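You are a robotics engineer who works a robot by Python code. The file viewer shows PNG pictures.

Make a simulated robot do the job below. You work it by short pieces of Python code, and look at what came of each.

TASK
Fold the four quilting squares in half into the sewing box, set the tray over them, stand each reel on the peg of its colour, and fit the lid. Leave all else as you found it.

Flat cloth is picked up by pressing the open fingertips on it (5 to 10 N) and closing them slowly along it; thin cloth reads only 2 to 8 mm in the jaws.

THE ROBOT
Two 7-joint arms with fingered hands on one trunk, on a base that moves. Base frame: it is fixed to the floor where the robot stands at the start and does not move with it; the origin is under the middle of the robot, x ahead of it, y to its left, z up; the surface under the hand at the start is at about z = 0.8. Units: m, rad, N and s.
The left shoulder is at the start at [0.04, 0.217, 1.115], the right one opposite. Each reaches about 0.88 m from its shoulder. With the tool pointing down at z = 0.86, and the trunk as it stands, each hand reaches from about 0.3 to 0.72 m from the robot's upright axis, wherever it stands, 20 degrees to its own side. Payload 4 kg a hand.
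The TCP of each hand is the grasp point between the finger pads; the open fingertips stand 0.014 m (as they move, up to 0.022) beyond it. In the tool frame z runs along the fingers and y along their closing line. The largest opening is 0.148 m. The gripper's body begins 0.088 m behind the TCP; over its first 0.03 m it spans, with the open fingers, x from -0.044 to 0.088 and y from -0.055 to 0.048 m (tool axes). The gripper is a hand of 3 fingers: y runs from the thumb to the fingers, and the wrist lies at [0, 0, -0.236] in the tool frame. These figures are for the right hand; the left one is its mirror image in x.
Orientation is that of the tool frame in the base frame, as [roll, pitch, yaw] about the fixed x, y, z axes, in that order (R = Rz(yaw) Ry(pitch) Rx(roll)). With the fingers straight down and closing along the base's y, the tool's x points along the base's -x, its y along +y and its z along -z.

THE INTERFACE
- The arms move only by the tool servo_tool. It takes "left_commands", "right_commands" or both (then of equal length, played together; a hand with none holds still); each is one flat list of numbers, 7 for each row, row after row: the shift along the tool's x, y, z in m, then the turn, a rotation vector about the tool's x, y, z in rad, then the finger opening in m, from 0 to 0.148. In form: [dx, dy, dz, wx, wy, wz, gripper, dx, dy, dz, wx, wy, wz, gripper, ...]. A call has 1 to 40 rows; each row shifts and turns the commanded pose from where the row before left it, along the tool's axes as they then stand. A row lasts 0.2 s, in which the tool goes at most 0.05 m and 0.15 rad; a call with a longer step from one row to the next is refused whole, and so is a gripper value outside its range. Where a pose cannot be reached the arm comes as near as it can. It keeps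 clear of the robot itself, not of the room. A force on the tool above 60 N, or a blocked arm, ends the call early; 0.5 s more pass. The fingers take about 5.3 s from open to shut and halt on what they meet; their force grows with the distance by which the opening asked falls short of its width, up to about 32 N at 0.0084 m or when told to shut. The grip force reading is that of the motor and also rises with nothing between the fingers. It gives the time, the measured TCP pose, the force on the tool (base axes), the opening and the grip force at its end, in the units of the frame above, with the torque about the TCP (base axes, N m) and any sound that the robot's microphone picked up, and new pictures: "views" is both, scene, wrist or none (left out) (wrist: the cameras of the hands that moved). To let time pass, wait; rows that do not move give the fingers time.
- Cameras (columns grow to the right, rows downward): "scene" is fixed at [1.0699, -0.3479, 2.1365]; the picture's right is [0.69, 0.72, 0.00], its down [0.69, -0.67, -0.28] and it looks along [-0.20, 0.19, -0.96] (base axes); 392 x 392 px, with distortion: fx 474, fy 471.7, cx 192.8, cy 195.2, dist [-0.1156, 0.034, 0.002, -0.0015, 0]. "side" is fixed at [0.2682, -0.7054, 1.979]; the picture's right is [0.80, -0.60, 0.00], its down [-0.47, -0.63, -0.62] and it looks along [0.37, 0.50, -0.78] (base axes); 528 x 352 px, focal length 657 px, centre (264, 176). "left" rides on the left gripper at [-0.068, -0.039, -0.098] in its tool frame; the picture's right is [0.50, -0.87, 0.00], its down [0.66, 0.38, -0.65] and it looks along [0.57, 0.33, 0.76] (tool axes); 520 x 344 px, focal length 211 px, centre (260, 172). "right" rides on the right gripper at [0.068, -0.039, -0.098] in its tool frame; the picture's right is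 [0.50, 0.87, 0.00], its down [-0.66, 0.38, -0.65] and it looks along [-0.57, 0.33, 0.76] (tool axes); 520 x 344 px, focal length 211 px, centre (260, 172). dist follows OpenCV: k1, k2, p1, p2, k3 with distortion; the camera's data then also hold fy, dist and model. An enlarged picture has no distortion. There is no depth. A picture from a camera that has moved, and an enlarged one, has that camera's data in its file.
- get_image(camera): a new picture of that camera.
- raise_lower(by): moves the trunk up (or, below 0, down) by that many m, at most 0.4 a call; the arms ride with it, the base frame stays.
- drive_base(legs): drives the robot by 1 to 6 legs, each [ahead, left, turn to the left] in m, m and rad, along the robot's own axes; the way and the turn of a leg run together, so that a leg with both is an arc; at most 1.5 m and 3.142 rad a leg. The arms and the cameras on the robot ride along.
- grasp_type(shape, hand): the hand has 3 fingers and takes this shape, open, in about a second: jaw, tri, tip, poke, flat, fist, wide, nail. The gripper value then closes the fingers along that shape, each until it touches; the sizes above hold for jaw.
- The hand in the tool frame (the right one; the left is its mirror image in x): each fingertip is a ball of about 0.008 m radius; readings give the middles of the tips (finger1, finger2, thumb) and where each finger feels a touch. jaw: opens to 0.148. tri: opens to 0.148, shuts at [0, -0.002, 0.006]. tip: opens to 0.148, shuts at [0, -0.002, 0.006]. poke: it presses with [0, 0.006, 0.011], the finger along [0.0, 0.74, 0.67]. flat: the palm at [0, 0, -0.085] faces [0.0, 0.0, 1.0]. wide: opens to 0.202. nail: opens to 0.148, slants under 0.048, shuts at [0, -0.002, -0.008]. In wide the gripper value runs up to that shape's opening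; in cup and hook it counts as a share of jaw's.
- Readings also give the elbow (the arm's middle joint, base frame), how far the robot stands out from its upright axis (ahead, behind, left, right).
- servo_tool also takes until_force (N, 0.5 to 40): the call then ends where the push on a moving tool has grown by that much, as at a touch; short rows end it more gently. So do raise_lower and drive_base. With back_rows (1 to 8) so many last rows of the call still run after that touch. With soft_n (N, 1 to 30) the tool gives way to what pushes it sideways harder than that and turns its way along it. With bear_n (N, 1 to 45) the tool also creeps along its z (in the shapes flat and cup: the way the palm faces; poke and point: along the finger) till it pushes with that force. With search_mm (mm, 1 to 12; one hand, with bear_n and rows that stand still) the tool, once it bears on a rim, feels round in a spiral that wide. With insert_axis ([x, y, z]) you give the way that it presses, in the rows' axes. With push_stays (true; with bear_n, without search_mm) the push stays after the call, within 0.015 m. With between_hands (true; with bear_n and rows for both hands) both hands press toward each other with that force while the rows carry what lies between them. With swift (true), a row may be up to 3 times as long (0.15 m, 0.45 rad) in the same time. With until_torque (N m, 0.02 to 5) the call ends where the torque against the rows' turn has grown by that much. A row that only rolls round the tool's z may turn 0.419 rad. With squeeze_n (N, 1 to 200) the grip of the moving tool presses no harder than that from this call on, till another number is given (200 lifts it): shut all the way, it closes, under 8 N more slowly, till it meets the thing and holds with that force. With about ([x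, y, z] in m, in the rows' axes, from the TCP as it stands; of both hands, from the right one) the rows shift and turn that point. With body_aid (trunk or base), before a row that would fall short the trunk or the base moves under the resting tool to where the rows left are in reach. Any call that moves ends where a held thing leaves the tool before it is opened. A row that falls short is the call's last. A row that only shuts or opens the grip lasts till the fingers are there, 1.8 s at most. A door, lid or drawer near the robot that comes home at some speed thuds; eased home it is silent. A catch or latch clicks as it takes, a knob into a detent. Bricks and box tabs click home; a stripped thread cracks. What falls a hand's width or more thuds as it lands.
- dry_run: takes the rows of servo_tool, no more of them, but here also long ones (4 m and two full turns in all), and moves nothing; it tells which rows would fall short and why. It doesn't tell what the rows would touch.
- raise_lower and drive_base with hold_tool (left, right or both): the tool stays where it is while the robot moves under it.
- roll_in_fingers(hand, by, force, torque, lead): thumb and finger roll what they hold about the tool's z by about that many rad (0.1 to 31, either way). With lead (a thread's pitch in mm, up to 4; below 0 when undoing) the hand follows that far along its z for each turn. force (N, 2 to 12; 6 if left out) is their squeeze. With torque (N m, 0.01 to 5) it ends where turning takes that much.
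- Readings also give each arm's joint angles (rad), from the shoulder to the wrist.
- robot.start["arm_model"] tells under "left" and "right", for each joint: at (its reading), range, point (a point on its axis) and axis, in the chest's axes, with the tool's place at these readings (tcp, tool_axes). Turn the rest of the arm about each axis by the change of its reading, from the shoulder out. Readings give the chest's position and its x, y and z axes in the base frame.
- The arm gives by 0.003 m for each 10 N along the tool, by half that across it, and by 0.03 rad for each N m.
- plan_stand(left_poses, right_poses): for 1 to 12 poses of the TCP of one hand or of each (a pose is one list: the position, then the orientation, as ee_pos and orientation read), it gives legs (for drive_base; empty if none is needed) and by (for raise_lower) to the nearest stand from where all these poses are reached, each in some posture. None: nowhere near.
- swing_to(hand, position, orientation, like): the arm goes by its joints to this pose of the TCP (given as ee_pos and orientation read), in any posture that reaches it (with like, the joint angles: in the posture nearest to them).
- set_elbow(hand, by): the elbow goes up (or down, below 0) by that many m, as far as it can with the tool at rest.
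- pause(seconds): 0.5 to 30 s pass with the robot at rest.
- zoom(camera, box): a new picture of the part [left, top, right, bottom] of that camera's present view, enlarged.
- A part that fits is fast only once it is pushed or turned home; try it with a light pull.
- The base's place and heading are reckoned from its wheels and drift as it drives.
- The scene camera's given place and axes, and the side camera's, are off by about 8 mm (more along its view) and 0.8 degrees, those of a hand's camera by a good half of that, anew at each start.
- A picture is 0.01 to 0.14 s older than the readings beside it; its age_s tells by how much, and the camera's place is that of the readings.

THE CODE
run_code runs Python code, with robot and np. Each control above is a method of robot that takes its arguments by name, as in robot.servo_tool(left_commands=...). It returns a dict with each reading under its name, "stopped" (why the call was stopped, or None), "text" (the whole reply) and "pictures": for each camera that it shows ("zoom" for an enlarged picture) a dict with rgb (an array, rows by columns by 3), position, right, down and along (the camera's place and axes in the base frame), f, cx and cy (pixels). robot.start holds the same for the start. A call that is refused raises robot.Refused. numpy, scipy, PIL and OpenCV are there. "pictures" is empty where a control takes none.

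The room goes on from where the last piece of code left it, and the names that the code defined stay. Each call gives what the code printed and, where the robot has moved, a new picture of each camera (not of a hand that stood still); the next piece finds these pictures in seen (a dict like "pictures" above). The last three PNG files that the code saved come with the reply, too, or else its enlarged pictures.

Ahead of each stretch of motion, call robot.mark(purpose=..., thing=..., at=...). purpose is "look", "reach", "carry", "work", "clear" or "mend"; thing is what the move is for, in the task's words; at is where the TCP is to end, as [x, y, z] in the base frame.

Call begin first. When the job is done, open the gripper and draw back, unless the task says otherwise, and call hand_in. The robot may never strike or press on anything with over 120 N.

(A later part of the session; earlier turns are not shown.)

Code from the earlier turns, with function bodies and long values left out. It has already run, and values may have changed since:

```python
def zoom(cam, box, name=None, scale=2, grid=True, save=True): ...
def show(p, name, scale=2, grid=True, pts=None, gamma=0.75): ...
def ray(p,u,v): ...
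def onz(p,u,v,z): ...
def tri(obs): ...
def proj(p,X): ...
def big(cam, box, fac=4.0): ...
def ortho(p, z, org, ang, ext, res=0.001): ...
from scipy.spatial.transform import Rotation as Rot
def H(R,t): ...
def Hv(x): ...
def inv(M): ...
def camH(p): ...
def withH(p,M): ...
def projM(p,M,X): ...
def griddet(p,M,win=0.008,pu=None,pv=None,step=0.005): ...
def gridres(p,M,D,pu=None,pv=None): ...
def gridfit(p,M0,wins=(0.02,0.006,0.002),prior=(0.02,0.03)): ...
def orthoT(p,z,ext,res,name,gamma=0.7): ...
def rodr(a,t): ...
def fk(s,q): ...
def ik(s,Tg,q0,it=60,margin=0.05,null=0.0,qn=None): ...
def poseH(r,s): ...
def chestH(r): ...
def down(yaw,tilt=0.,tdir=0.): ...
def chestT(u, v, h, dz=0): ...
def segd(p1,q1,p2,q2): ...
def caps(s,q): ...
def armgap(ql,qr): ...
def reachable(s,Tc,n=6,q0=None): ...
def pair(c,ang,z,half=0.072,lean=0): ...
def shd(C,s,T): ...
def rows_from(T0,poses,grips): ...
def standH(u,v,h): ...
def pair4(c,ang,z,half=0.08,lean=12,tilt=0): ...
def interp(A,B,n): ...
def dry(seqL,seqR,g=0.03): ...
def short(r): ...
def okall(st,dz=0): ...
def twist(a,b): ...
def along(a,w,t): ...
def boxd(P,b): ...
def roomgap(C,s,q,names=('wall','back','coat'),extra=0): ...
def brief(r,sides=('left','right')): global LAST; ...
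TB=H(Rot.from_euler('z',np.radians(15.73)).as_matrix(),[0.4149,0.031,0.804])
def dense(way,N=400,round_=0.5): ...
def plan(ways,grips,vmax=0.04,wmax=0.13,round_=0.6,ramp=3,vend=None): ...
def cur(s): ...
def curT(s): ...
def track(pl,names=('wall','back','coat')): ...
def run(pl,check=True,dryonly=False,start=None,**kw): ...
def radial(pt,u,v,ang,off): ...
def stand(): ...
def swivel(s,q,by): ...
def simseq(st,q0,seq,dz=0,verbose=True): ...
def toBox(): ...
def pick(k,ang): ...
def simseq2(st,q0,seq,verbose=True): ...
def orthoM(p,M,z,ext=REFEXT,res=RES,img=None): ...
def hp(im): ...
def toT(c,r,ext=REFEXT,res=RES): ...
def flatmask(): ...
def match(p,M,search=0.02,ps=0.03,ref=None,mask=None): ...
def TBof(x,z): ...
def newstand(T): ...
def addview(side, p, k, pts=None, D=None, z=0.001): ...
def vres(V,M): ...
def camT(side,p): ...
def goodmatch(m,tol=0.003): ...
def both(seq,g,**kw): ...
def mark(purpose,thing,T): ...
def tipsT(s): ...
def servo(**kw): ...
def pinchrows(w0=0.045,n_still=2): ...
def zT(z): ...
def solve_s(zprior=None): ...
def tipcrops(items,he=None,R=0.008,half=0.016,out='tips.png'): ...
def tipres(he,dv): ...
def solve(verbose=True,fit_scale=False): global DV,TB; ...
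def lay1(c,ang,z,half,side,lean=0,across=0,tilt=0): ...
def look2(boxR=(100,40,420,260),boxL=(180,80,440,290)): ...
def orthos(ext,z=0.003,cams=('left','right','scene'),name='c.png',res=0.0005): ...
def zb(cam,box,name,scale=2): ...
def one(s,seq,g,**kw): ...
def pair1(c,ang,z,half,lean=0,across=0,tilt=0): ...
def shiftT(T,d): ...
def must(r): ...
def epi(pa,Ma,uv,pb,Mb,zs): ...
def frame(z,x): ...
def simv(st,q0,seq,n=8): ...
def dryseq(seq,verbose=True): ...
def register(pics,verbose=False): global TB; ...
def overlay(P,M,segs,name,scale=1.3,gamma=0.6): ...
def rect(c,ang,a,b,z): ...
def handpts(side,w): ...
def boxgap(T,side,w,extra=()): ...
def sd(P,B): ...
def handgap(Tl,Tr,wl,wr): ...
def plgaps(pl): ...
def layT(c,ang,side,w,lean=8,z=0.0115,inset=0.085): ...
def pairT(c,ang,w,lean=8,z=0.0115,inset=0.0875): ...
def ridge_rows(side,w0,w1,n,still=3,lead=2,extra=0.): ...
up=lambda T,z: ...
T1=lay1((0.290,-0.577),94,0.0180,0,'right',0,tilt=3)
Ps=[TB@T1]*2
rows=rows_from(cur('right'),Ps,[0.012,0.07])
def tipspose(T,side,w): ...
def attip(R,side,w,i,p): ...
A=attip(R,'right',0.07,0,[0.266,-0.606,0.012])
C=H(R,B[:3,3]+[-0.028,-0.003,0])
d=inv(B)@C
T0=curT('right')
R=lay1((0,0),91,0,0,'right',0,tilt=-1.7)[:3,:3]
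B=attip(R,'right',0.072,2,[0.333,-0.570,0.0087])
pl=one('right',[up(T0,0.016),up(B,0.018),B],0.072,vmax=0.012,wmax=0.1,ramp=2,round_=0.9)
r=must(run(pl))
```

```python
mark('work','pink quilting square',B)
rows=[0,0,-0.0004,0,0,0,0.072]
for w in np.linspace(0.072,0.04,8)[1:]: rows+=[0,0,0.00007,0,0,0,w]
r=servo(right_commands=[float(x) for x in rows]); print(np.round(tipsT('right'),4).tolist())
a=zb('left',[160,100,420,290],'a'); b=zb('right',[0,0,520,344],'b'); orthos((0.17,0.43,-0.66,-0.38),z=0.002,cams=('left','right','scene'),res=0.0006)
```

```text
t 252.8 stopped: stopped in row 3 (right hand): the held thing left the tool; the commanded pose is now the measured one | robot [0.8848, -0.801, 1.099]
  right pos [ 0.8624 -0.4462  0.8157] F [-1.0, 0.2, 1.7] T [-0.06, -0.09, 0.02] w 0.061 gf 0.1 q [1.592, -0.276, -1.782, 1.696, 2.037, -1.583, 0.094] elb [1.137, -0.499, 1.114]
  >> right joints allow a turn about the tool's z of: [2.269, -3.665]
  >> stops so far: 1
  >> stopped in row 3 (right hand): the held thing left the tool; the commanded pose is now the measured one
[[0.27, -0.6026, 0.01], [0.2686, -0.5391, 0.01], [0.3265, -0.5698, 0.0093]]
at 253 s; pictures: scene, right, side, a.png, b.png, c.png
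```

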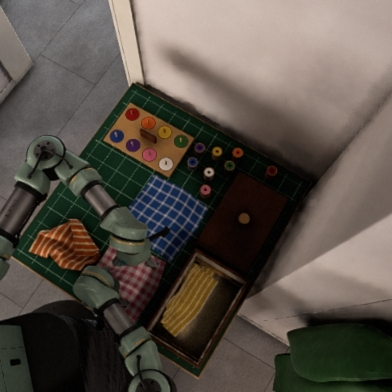

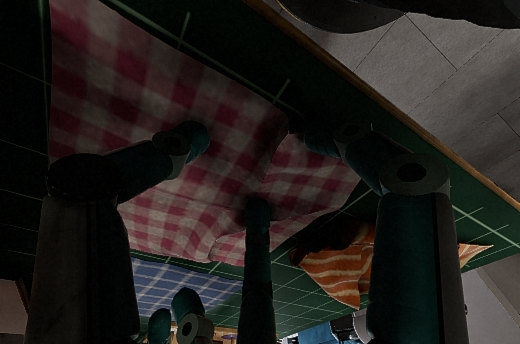

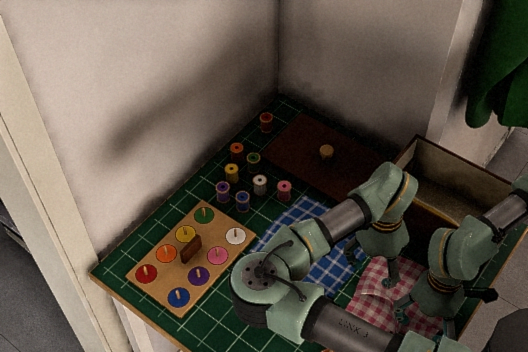

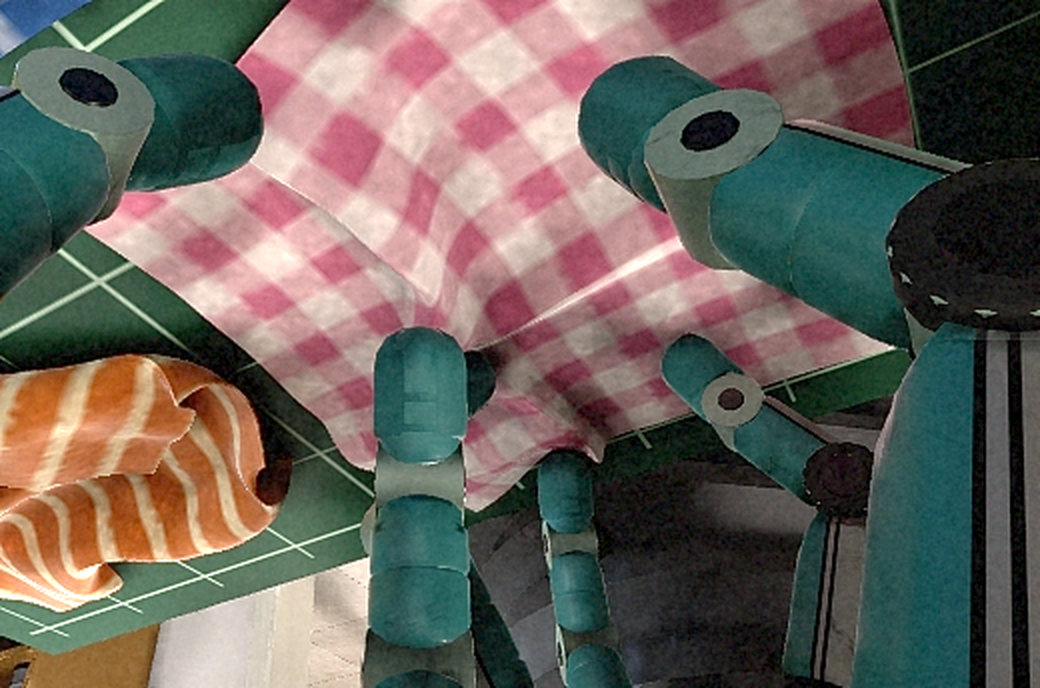

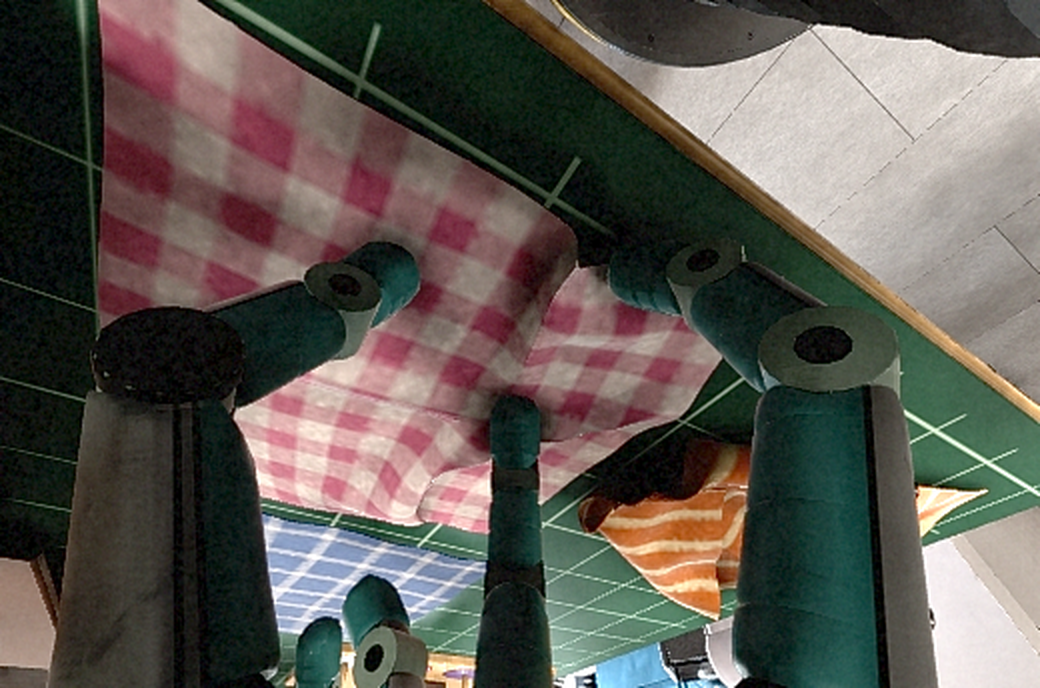

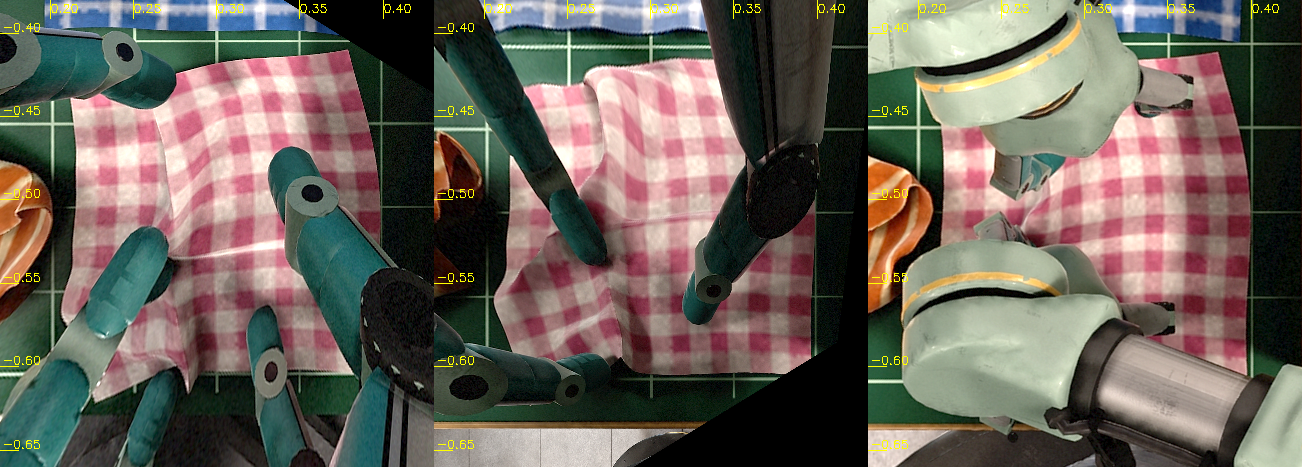

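```python
T0=curT('right'); C=H(T0[:3,:3],T0[:3,3]+[-0.016,0,0]); d=inv(T0)@C
mark('mend','pink quilting square',C)
r=servo(right_commands=[float(x) for x in [*(d[:3,3]/4),0,0,0,0.063]*4]); print(np.round(tipsT('right'),4).tolist())
a=zb('left',[160,100,420,290],'a'); b=zb('right',[0,0,520,344],'b'); orthos((0.17,0.43,-0.66,-0.38),z=0.002,cams=('left','right','scene'),res=0.0006)
```

```text
t 254.6 stopped: None | robot [0.8848, -0.801, 1.099]
  right pos [ 0.8475 -0.4504  0.816 ] F [0.6, 0.3, -0.3] T [-0.04, 0.09, 0.01] w 0.0625 gf 0.1 q [1.595, -0.316, -1.784, 1.681, 2.042, -1.58, 0.113] elb [1.123, -0.497, 1.115]
  >> right joints allow a turn about the tool's z of: [3.142, -3.665]
  >> stops so far: 1
[[0.2532, -0.6064, 0.0097], [0.2526, -0.5377, 0.0107], [0.311, -0.5704, 0.0087]]
at 255 s; pictures: scene, right, side, a.png, b.png, c.png
```

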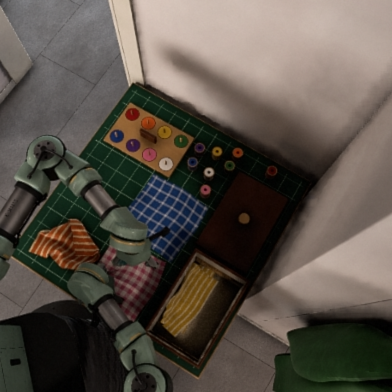

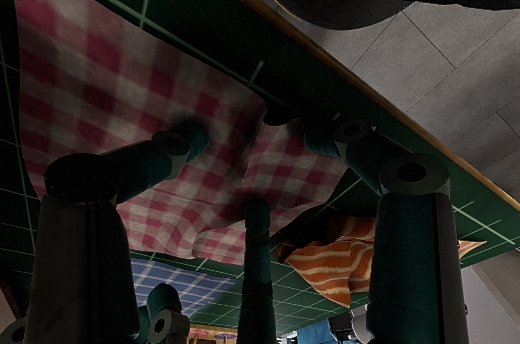

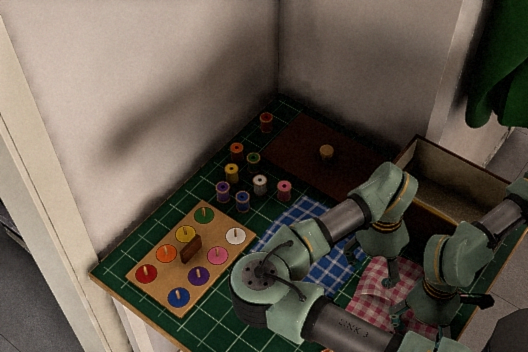

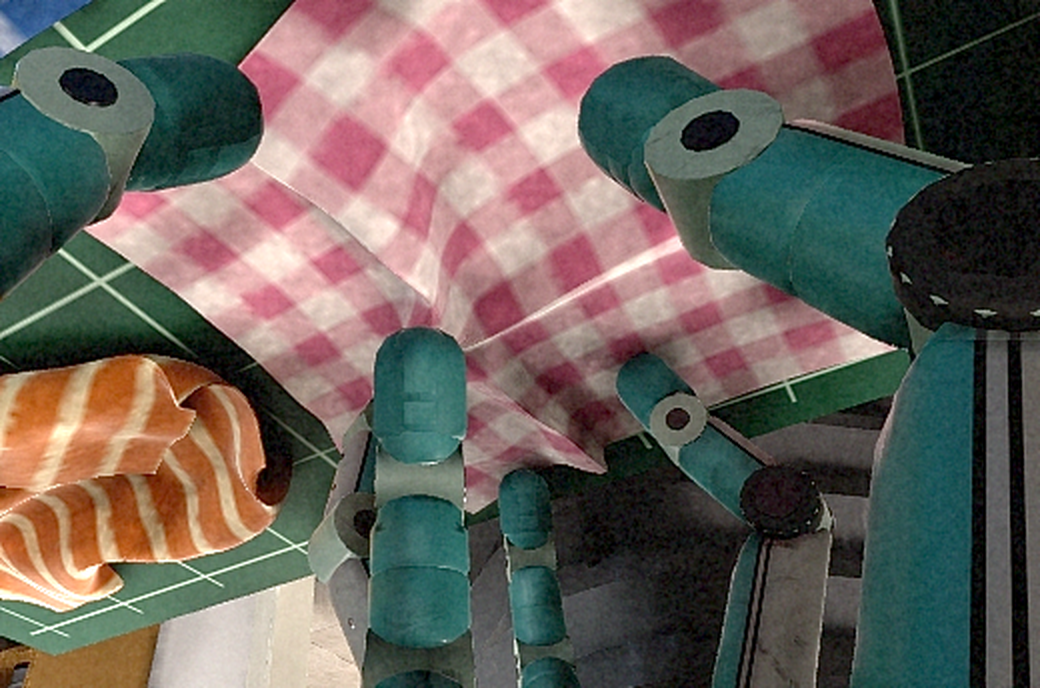

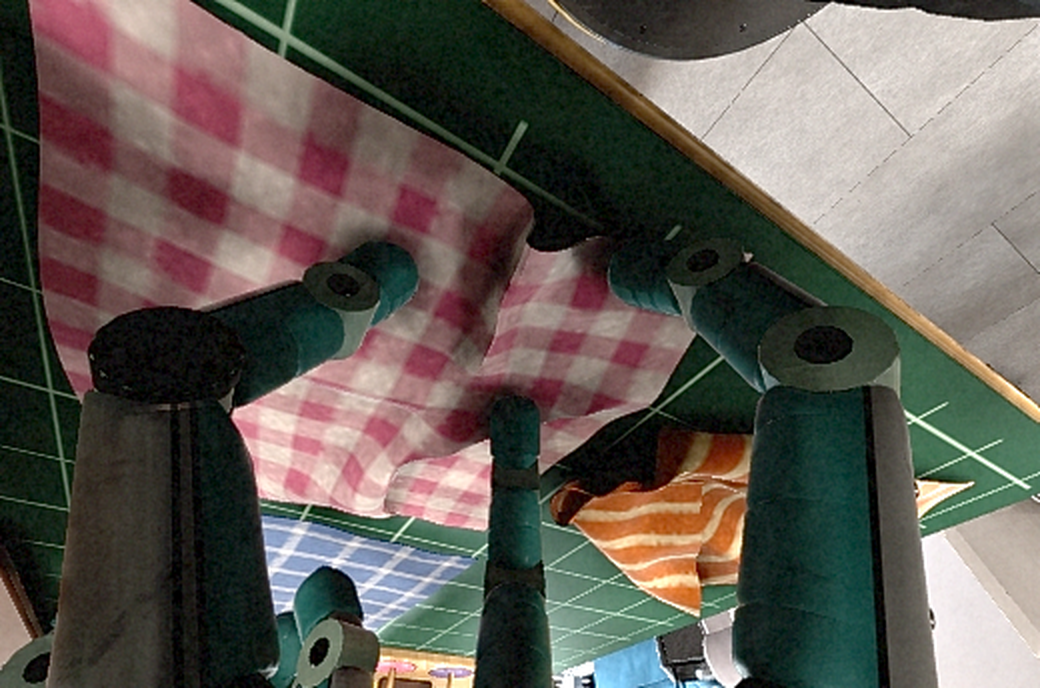

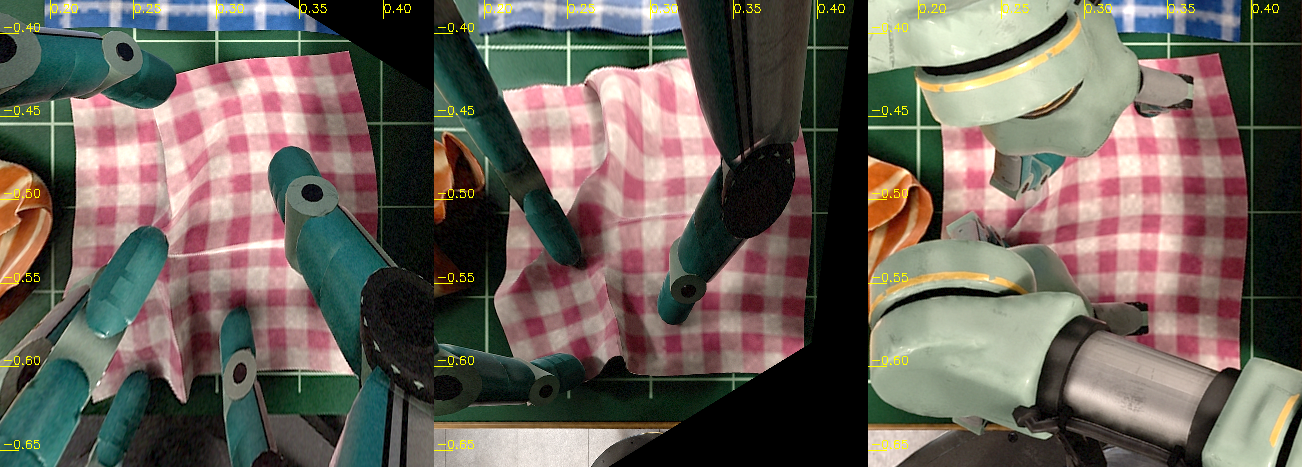

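```python
a=zb('left',[300,0,430,150],'a'); b=zb('right',[200,70,350,170],'b'); c=zb('right',[120,170,290,280],'c')
```

```text
at 255 s; pictures: a.png, b.png, c.png
```

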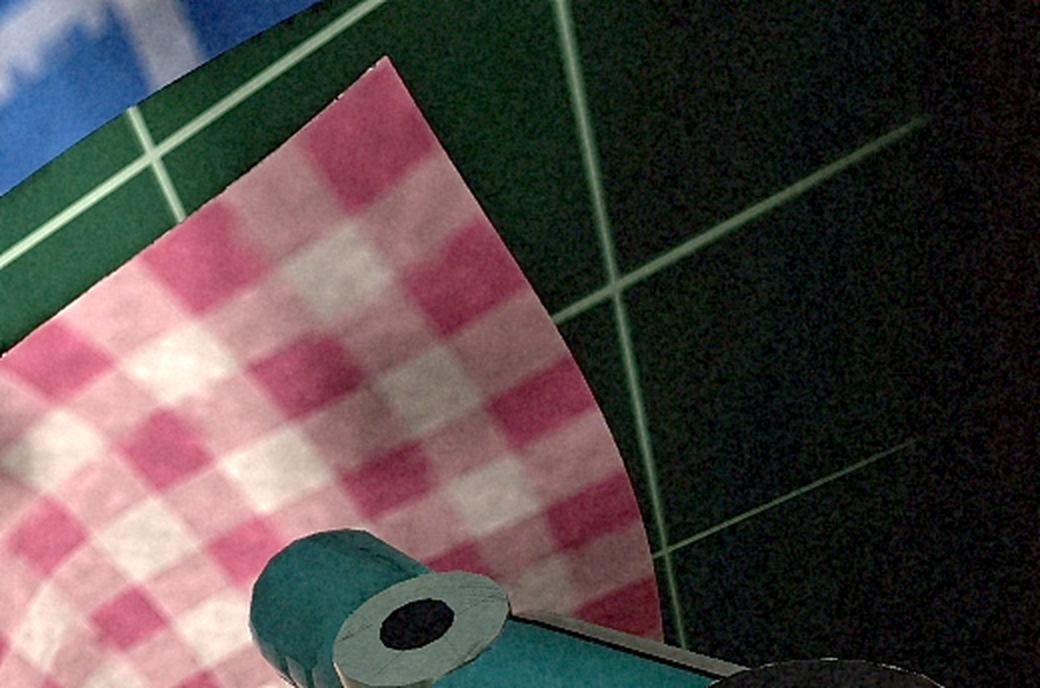

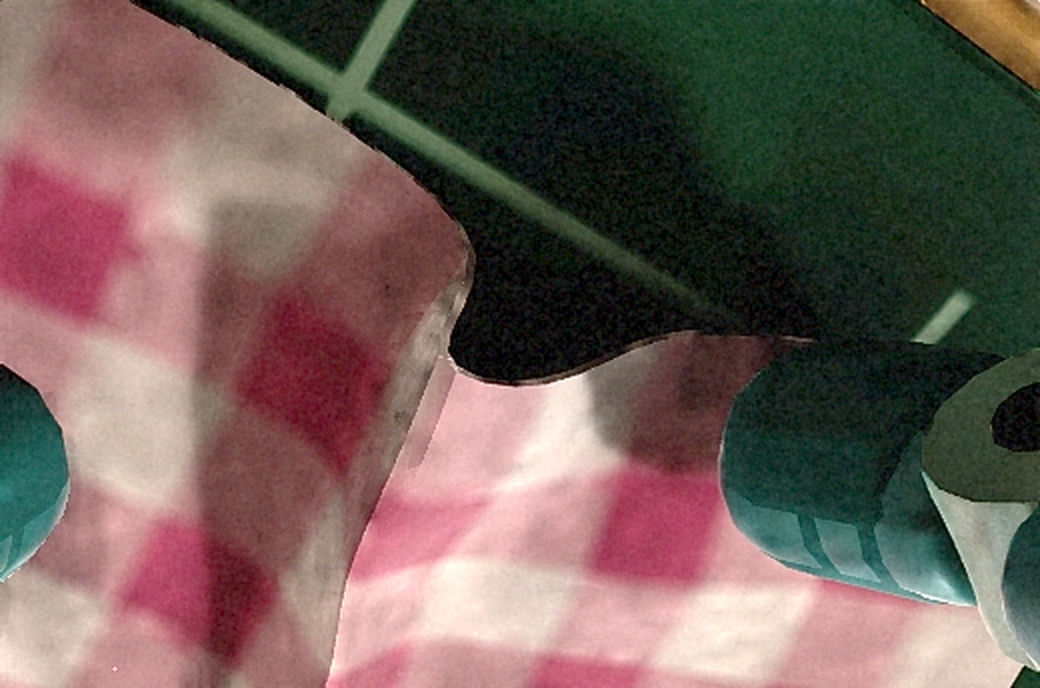

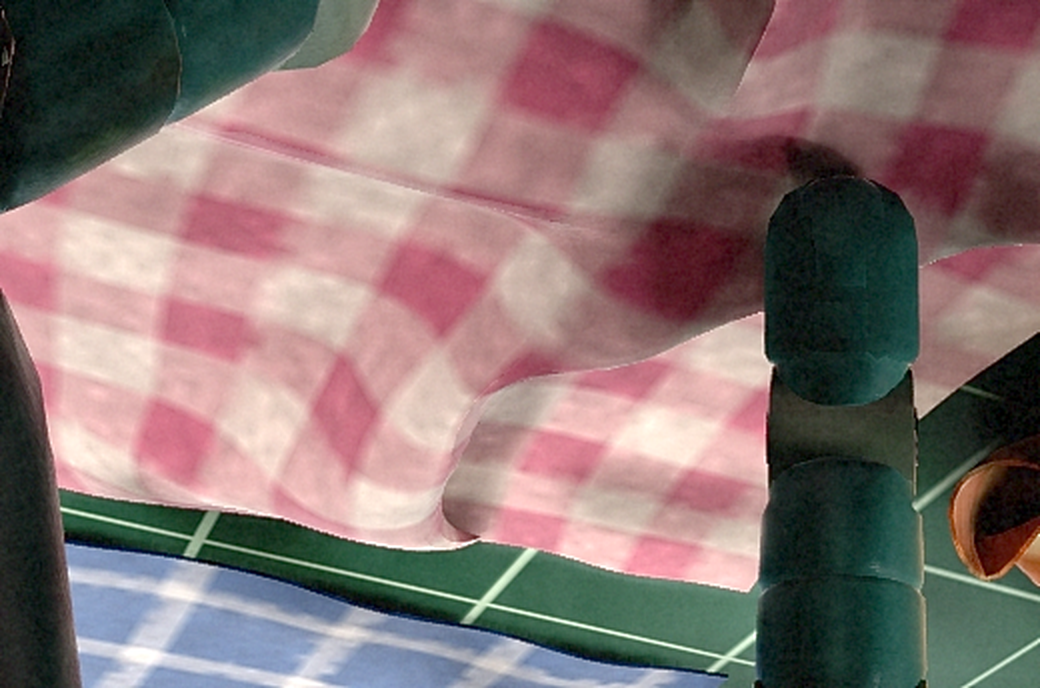

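```python
a=zb('left',[130,0,430,300],'a'); b=zb('right',[0,60,400,300],'b'); c=zb('side',[320,230,480,352],'c')
```

```text
at 255 s; pictures: a.png, b.png, c.png
```

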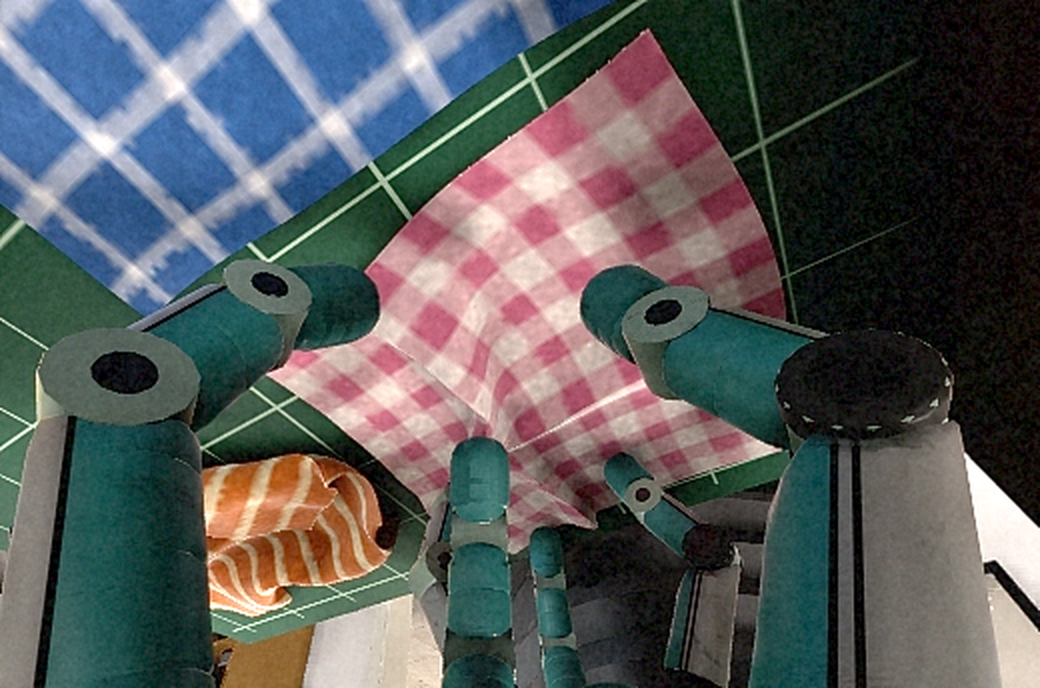

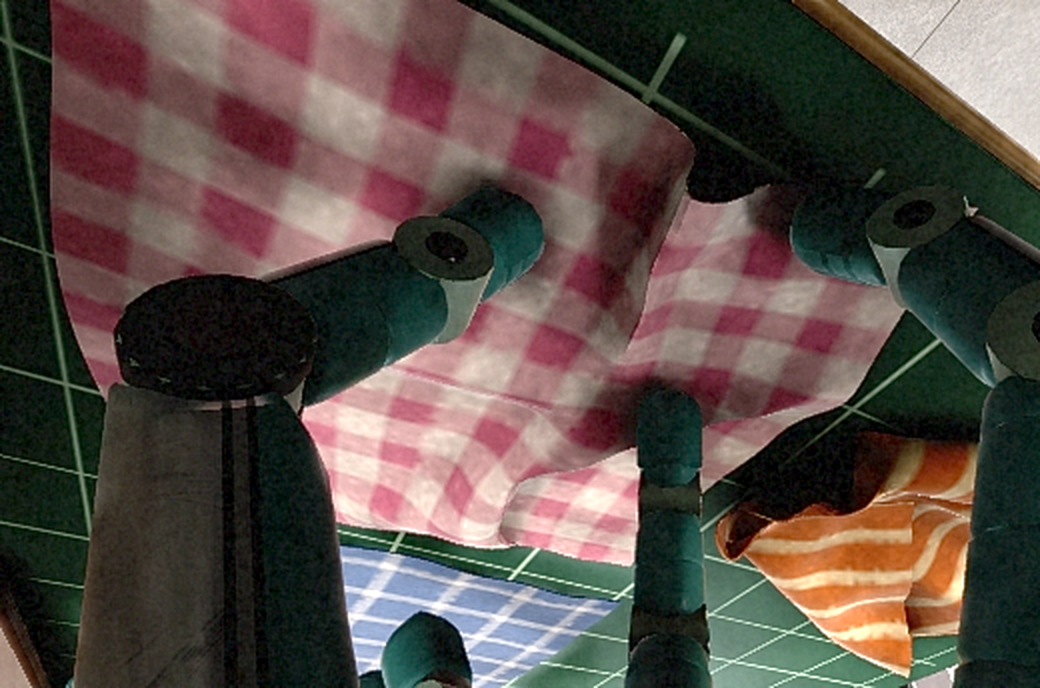

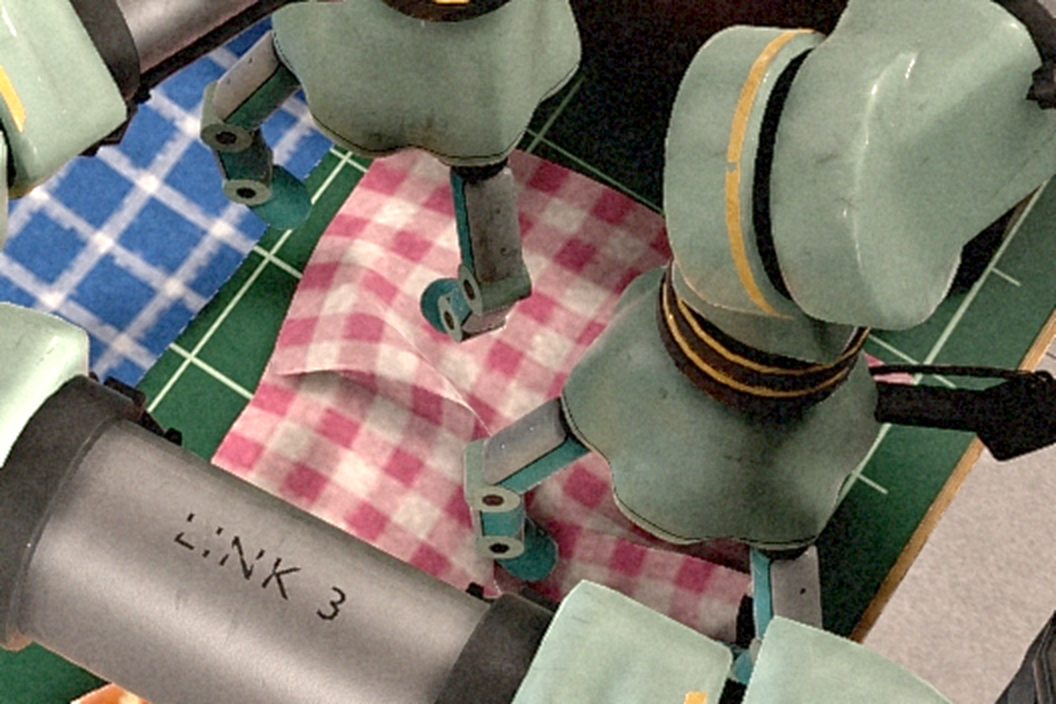

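```python
def fingers_at(p,ang,side,w,tilt=4,lean=0):
    R=lay1((0,0),ang,0,0,side,lean,tilt=tilt)[:3,:3]; q=tipspose(H(R,[0,0,0]),side,w)[:2].mean(0); return H(R,np.array(p)-q)
AL=fingers_at([0.261,-0.4545,0.0105],94,'left',0.042); AR=fingers_at([0.273,-0.579,0.0105],94,'right',0.042)
print(handgap(AL,AR,0.042,0.042))
T0=curT('right'); L0=curT('left')
pl=plan({'left':[cur('left'),TB@H(L0[:3,:3],[0.296,-0.445,0.055]),TB@H(AL[:3,:3],AL[:3,3]+[-0.003,0,0.022]),TB@AL],'right':[cur('right'),TB@up(T0,0.022),TB@up(AR,0.024),TB@AR]},{'left':[0.055,0.045,0.042,0.042],'right':[0.063,0.06,0.042,0.042]},vmax=0.012,wmax=0.1,ramp=2,round_=0.9)
print([handgap(a,b,c,d) for a,b,c,d in zip(pl['left'][0],pl['right'][0],pl['left'][1],pl['right'][1])])
assert min(handgap(a,b,c,d) for a,b,c,d in zip(pl['left'][0],pl['right'][0],pl['left'][1],pl['right'][1]))>0.003
mark('reach','pink quilting square',AL)
r=must(run(pl)); print(np.round(tipsT('left'),4).tolist(),np.round(tipsT('right'),4).tolist())
a=zb('left',[100,60,420,300],'a'); b=zb('right',[100,60,420,300],'b')
```

```text
0.0129
[0.0285, 0.0255, 0.0173, 0.0131, 0.0133, 0.013, 0.0129]
7 rows
t 256.6 stopped: None | robot [0.8848, -0.801, 1.099]
  left pos [ 0.8177 -0.337   0.8177] F [0.0, 0.6, -0.1] T [-0.1, 0.0, 0.0] w 0.0433 gf 0.1 q [1.321, 1.077, -1.477, 2.262, -2.332, 1.794, -0.127] elb [0.524, -0.352, 1.067]
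  right pos [ 0.8621 -0.4534  0.8174] F [0.6, 0.4, 0.8] T [-0.07, 0.11, 0.03] w 0.0416 gf 0.0 q [1.646, -0.339, -1.82, 1.707, 2.058, -1.614, 0.133] elb [1.114, -0.497, 1.131]
  >> left joints allow a turn about the tool's z of: [3.142, -3.665]
  >> right joints allow a turn about the tool's z of: [2.967, -3.665]
  >> stops so far: 1
[[0.2603, -0.4297, 0.0115], [0.2634, -0.4801, 0.0119], [0.3039, -0.4522, 0.013]] [[0.2741, -0.604, 0.0104], [0.2714, -0.5543, 0.0101], [0.3159, -0.5761, 0.0132]]
at 257 s; pictures: scene, right, left, side, a.png, b.png
```

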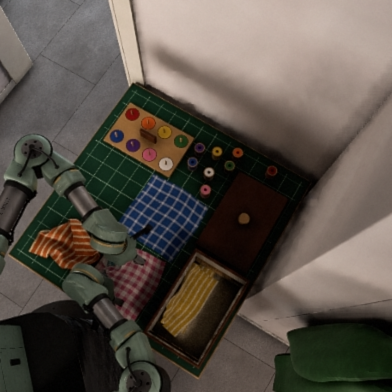

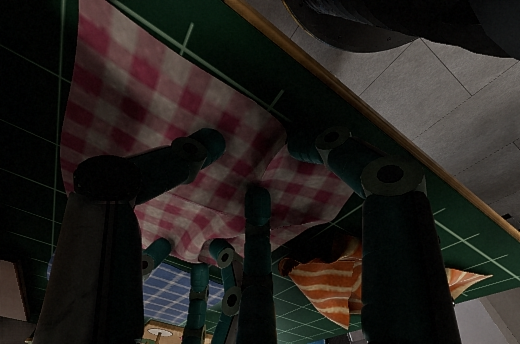

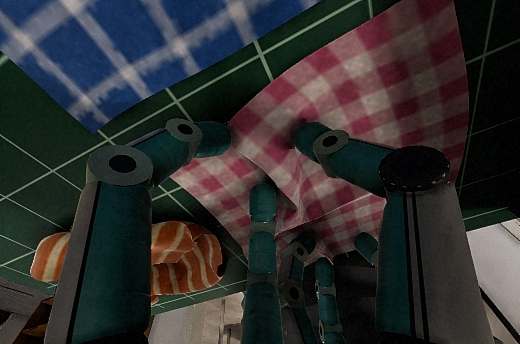

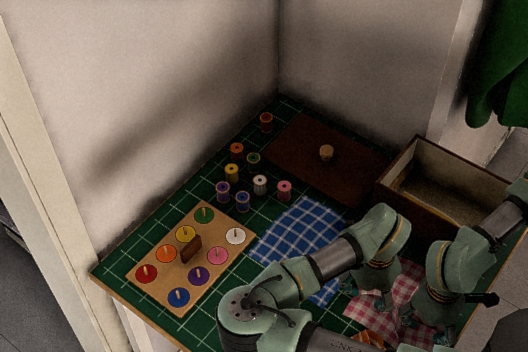

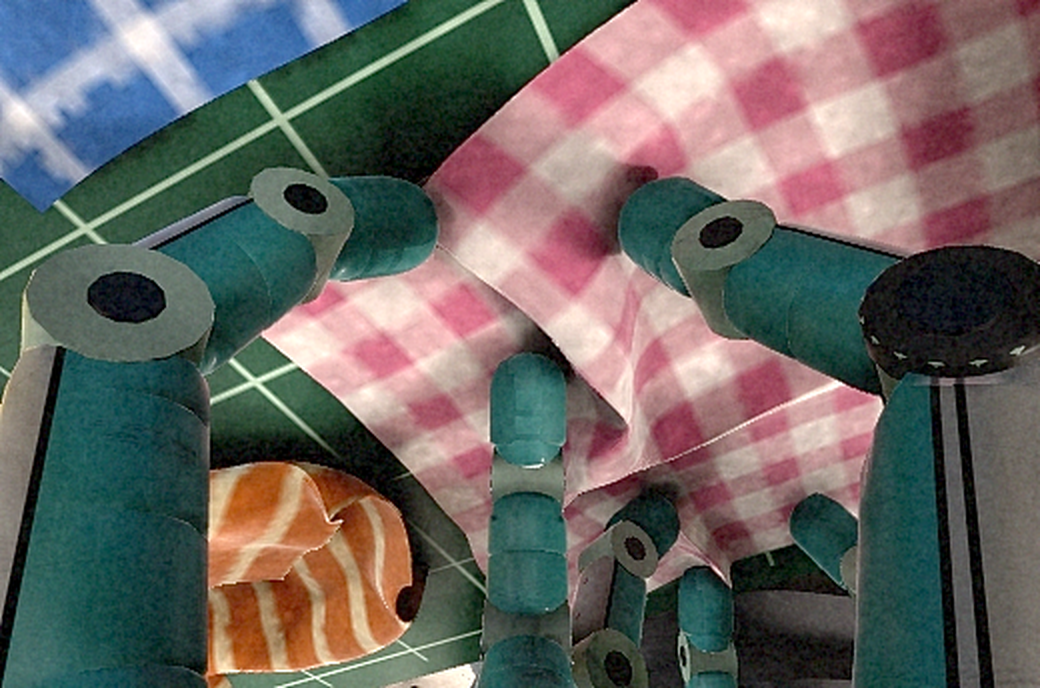

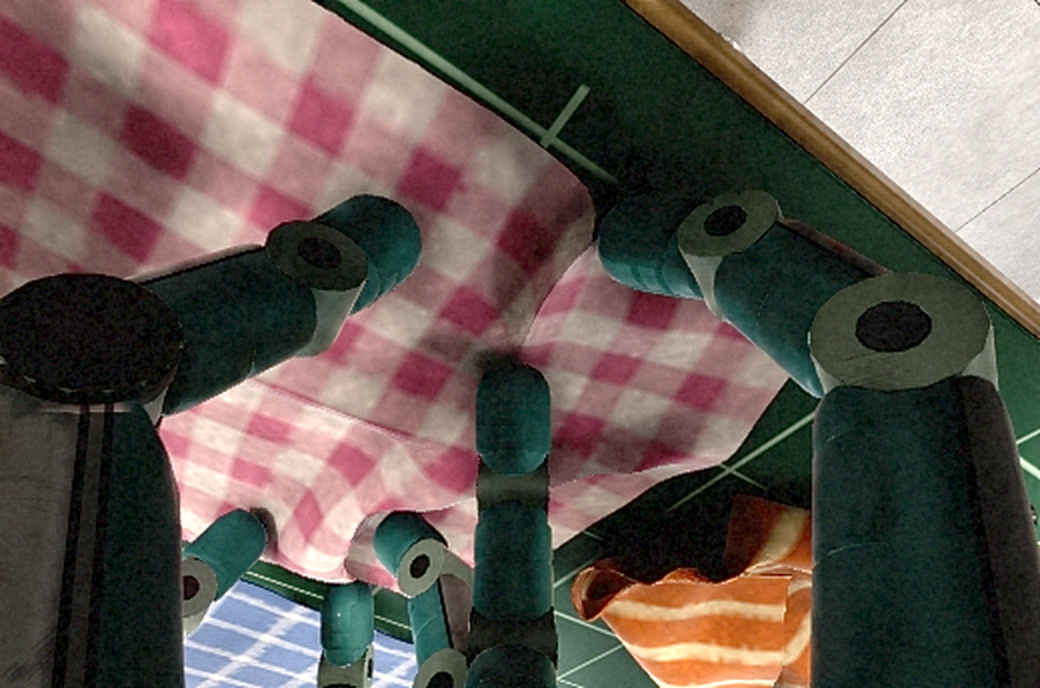

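```python
def dragrows(side,T1,dp,n,w,still=4):
    T0=curT(side); d0=inv(T0)@T1; rows=[*d0[:3,3],*Rot.from_matrix(d0[:3,:3]).as_rotvec(),w]+[0,0,0,0,0,0,w]*still
    s=T1[:3,:3].T@np.array(dp)/n
    return [float(x) for x in rows+[*s,0,0,0,w]*n]
BL=fingers_at([0.262,-0.4555,0.0095],94,'left',0.042,tilt=6.5); BR=fingers_at([0.273,-0.579,0.009],94,'right',0.042,tilt=5)
dp=[0.029,0.001,0]
mark('work','pink quilting square',H(np.eye(3),BL[:3,3]+dp))
r=servo(left_commands=dragrows('left',BL,dp,7,0.042),right_commands=dragrows('right',BR,dp,7,0.042),bear_n=4)
print(np.round(tipsT('left'),4).tolist(),np.round(tipsT('right'),4).tolist())
a=zb('left',[100,60,420,300],'a'); b=zb('right',[100,60,420,300],'b'); orthos((0.17,0.43,-0.66,-0.38),z=0.002,cams=('left','right','scene'),res=0.0006)
```

```text
t 259.7 stopped: None | robot [0.8848, -0.801, 1.099]
  left pos [ 0.8452 -0.3284  0.8173] F [-0.7, 0.0, 0.6] T [-0.04, 0.0, 0.03] w 0.0425 gf 0.1 q [1.307, 1.023, -1.457, 2.231, -2.353, 1.761, -0.093] elb [0.541, -0.344, 1.06]
  right pos [ 0.8896 -0.4443  0.8169] F [-1.8, -0.7, 3.2] T [-0.2, -0.14, -0.01] w 0.0421 gf 0.0 q [1.653, -0.281, -1.834, 1.728, 2.051, -1.621, 0.094] elb [1.135, -0.499, 1.133]
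  >> left joints allow a turn about the tool's z of: [3.142, -3.491]
  >> right joints allow a turn about the tool's z of: [2.094, -3.665]
  >> stops so far: 1
[[0.2901, -0.4278, 0.0096], [0.2926, -0.4793, 0.0106], [0.3329, -0.4513, 0.014]] [[0.3025, -0.6039, 0.0089], [0.3004, -0.5531, 0.0093], [0.3449, -0.5747, 0.0132]]
at 260 s; pictures: scene, right, left, side, a.png, b.png, c.png
```

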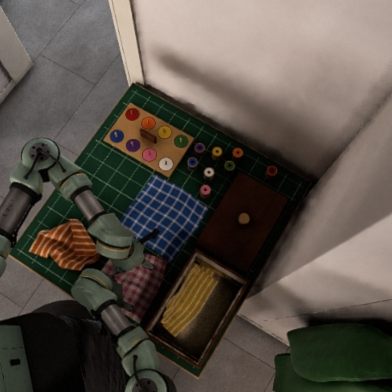

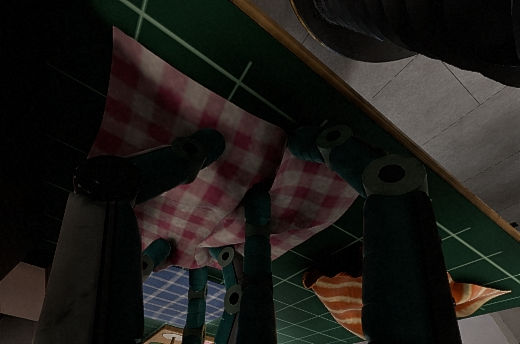

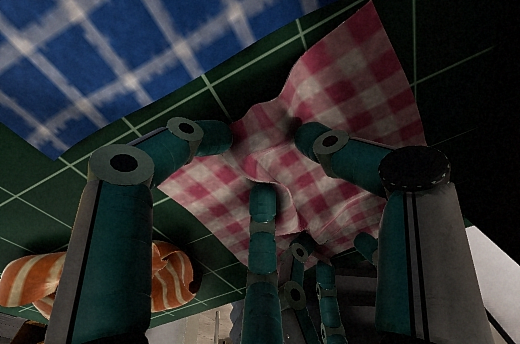

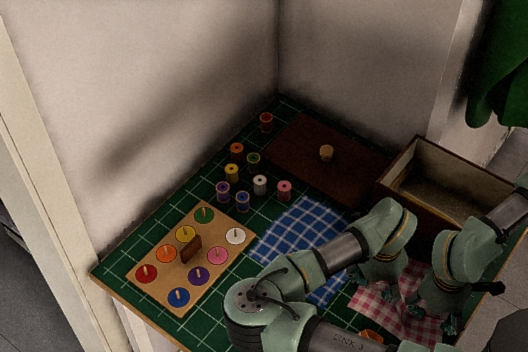

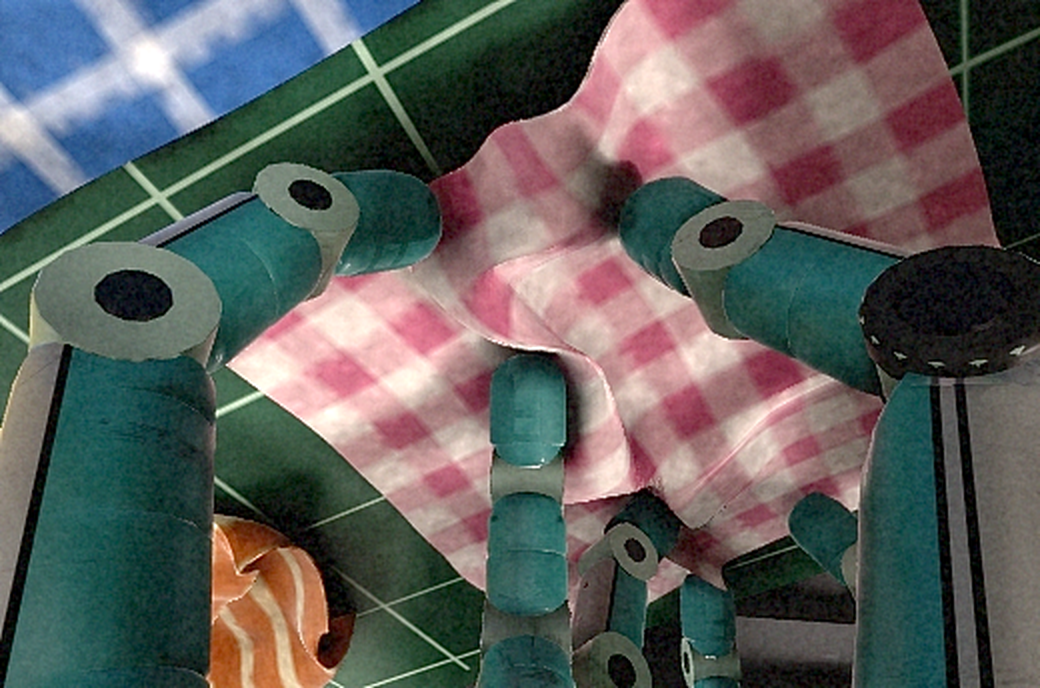

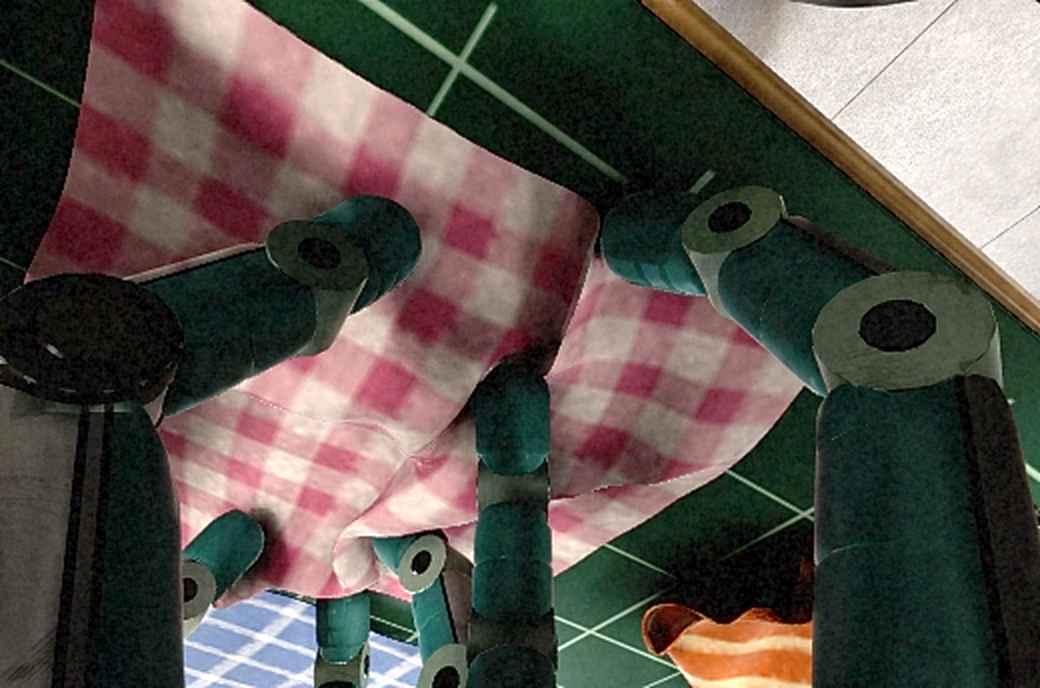

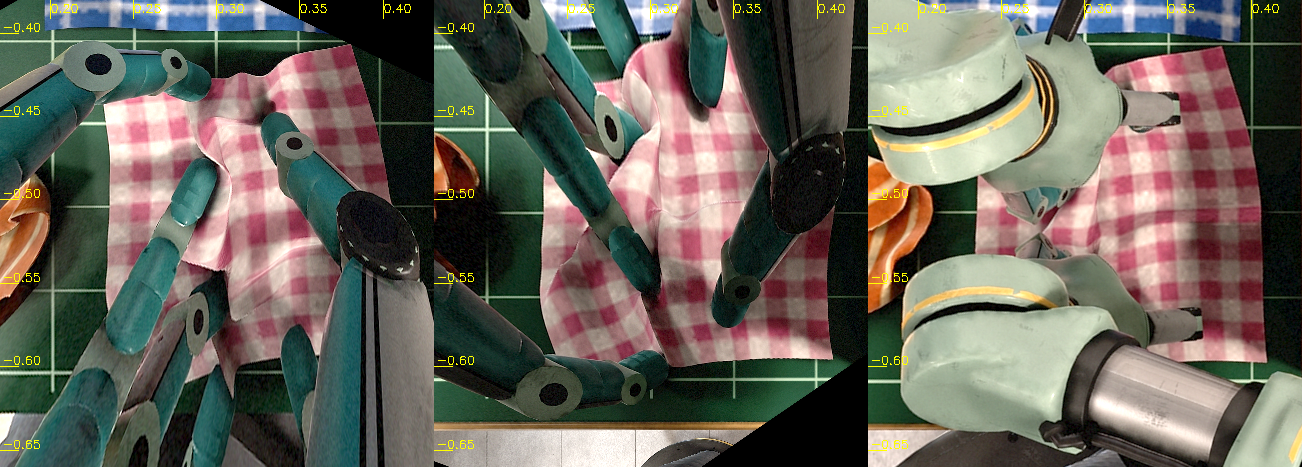

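```python
def stroke_pose(side,w,half,tilt,zf,uf):
    sg=1 if side=='left' else -1
    return fingers_at([uf,-0.515+sg*half,zf],93,side,w,tilt=tilt)
UF={'left':0.291,'right':0.301}
mid=tuple(stroke_pose(s,0.06,0.070,14,0.0108,UF[s]) for s in ('left','right'))
mid2=tuple(stroke_pose(s,0.07,0.074,8,0.0108,UF[s]) for s in ('left','right'))
end=tuple(stroke_pose(s,0.07,0.074,-1.4,0.0106,UF[s]) for s in ('left','right'))
pl=both([mid,mid2,end],[0.042,0.06,0.07,0.07],vmax=0.01,wmax=0.07,ramp=1)
for s in pl: pl[s]=(pl[s][0]+[pl[s][0][-1]]*3,pl[s][1]+[0.07]*3)
plgaps(pl)
assert min(handgap(a,b,c,d) for a,b,c,d in zip(pl['left'][0],pl['right'][0],pl['left'][1],pl['right'][1]))>0.003
mark('work','pink quilting square',end[0])
r=must(run(pl)); print(np.round(tipsT('left'),4).tolist(),np.round(tipsT('right'),4).tolist(),r['left_mean force'],r['right_mean force'])
a=zb('left',[100,60,420,300],'a'); b=zb('right',[100,60,420,300],'b')
```

```text
left [(0.0791, '-u'), (0.0786, '-u'), (0.071, '-u'), (0.0655, '-u'), (0.0617, '-u'), (0.0581, '-u'), (0.0581, '-u'), (0.0581, '-u'), (0.0581, '-u')]
right [(0.0676, '-u'), (0.0681, '-u'), (0.061, '-u'), (0.0555, '-u'), (0.0517, '-u'), (0.0481, '-u'), (0.0481, '-u'), (0.0481, '-u'), (0.0481, '-u')]
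hands [0.0157, 0.0199, 0.0242, 0.0255, 0.0255, 0.0255, 0.0255, 0.0255, 0.0255]
9 rows
t 261.9 stopped: None | robot [0.8848, -0.801, 1.099]
  left pos [ 0.8499 -0.313   0.8158] F [0.0, 0.0, 0.8] T [-0.06, -0.09, -0.01] w 0.07 gf 0.0 q [1.384, 0.918, -1.529, 2.086, -2.323, 1.892, -0.209] elb [0.576, -0.326, 1.069]
  right pos [ 0.9005 -0.4523  0.8162] F [-0.5, 0.8, 1.2] T [-0.06, -0.16, 0.03] w 0.0704 gf 0.1 q [1.611, -0.178, -1.801, 1.803, 2.011, -1.56, 0.066] elb [1.172, -0.505, 1.121]
  >> left joints allow a turn about the tool's z of: [2.967, -3.665]
  >> right joints allow a turn about the tool's z of: [2.967, -3.665]
  >> stops so far: 1
[[0.2885, -0.4036, 0.0098], [0.293, -0.4783, 0.01], [0.3557, -0.4373, 0.0083]] [[0.3035, -0.6254, 0.0098], [0.2997, -0.551, 0.0108], [0.3663, -0.5853, 0.0091]] [0.14, 0.33, 0.54] [-0.37, 0.46, 0.76]
at 262 s; pictures: scene, right, left, side, a.png, b.png
```

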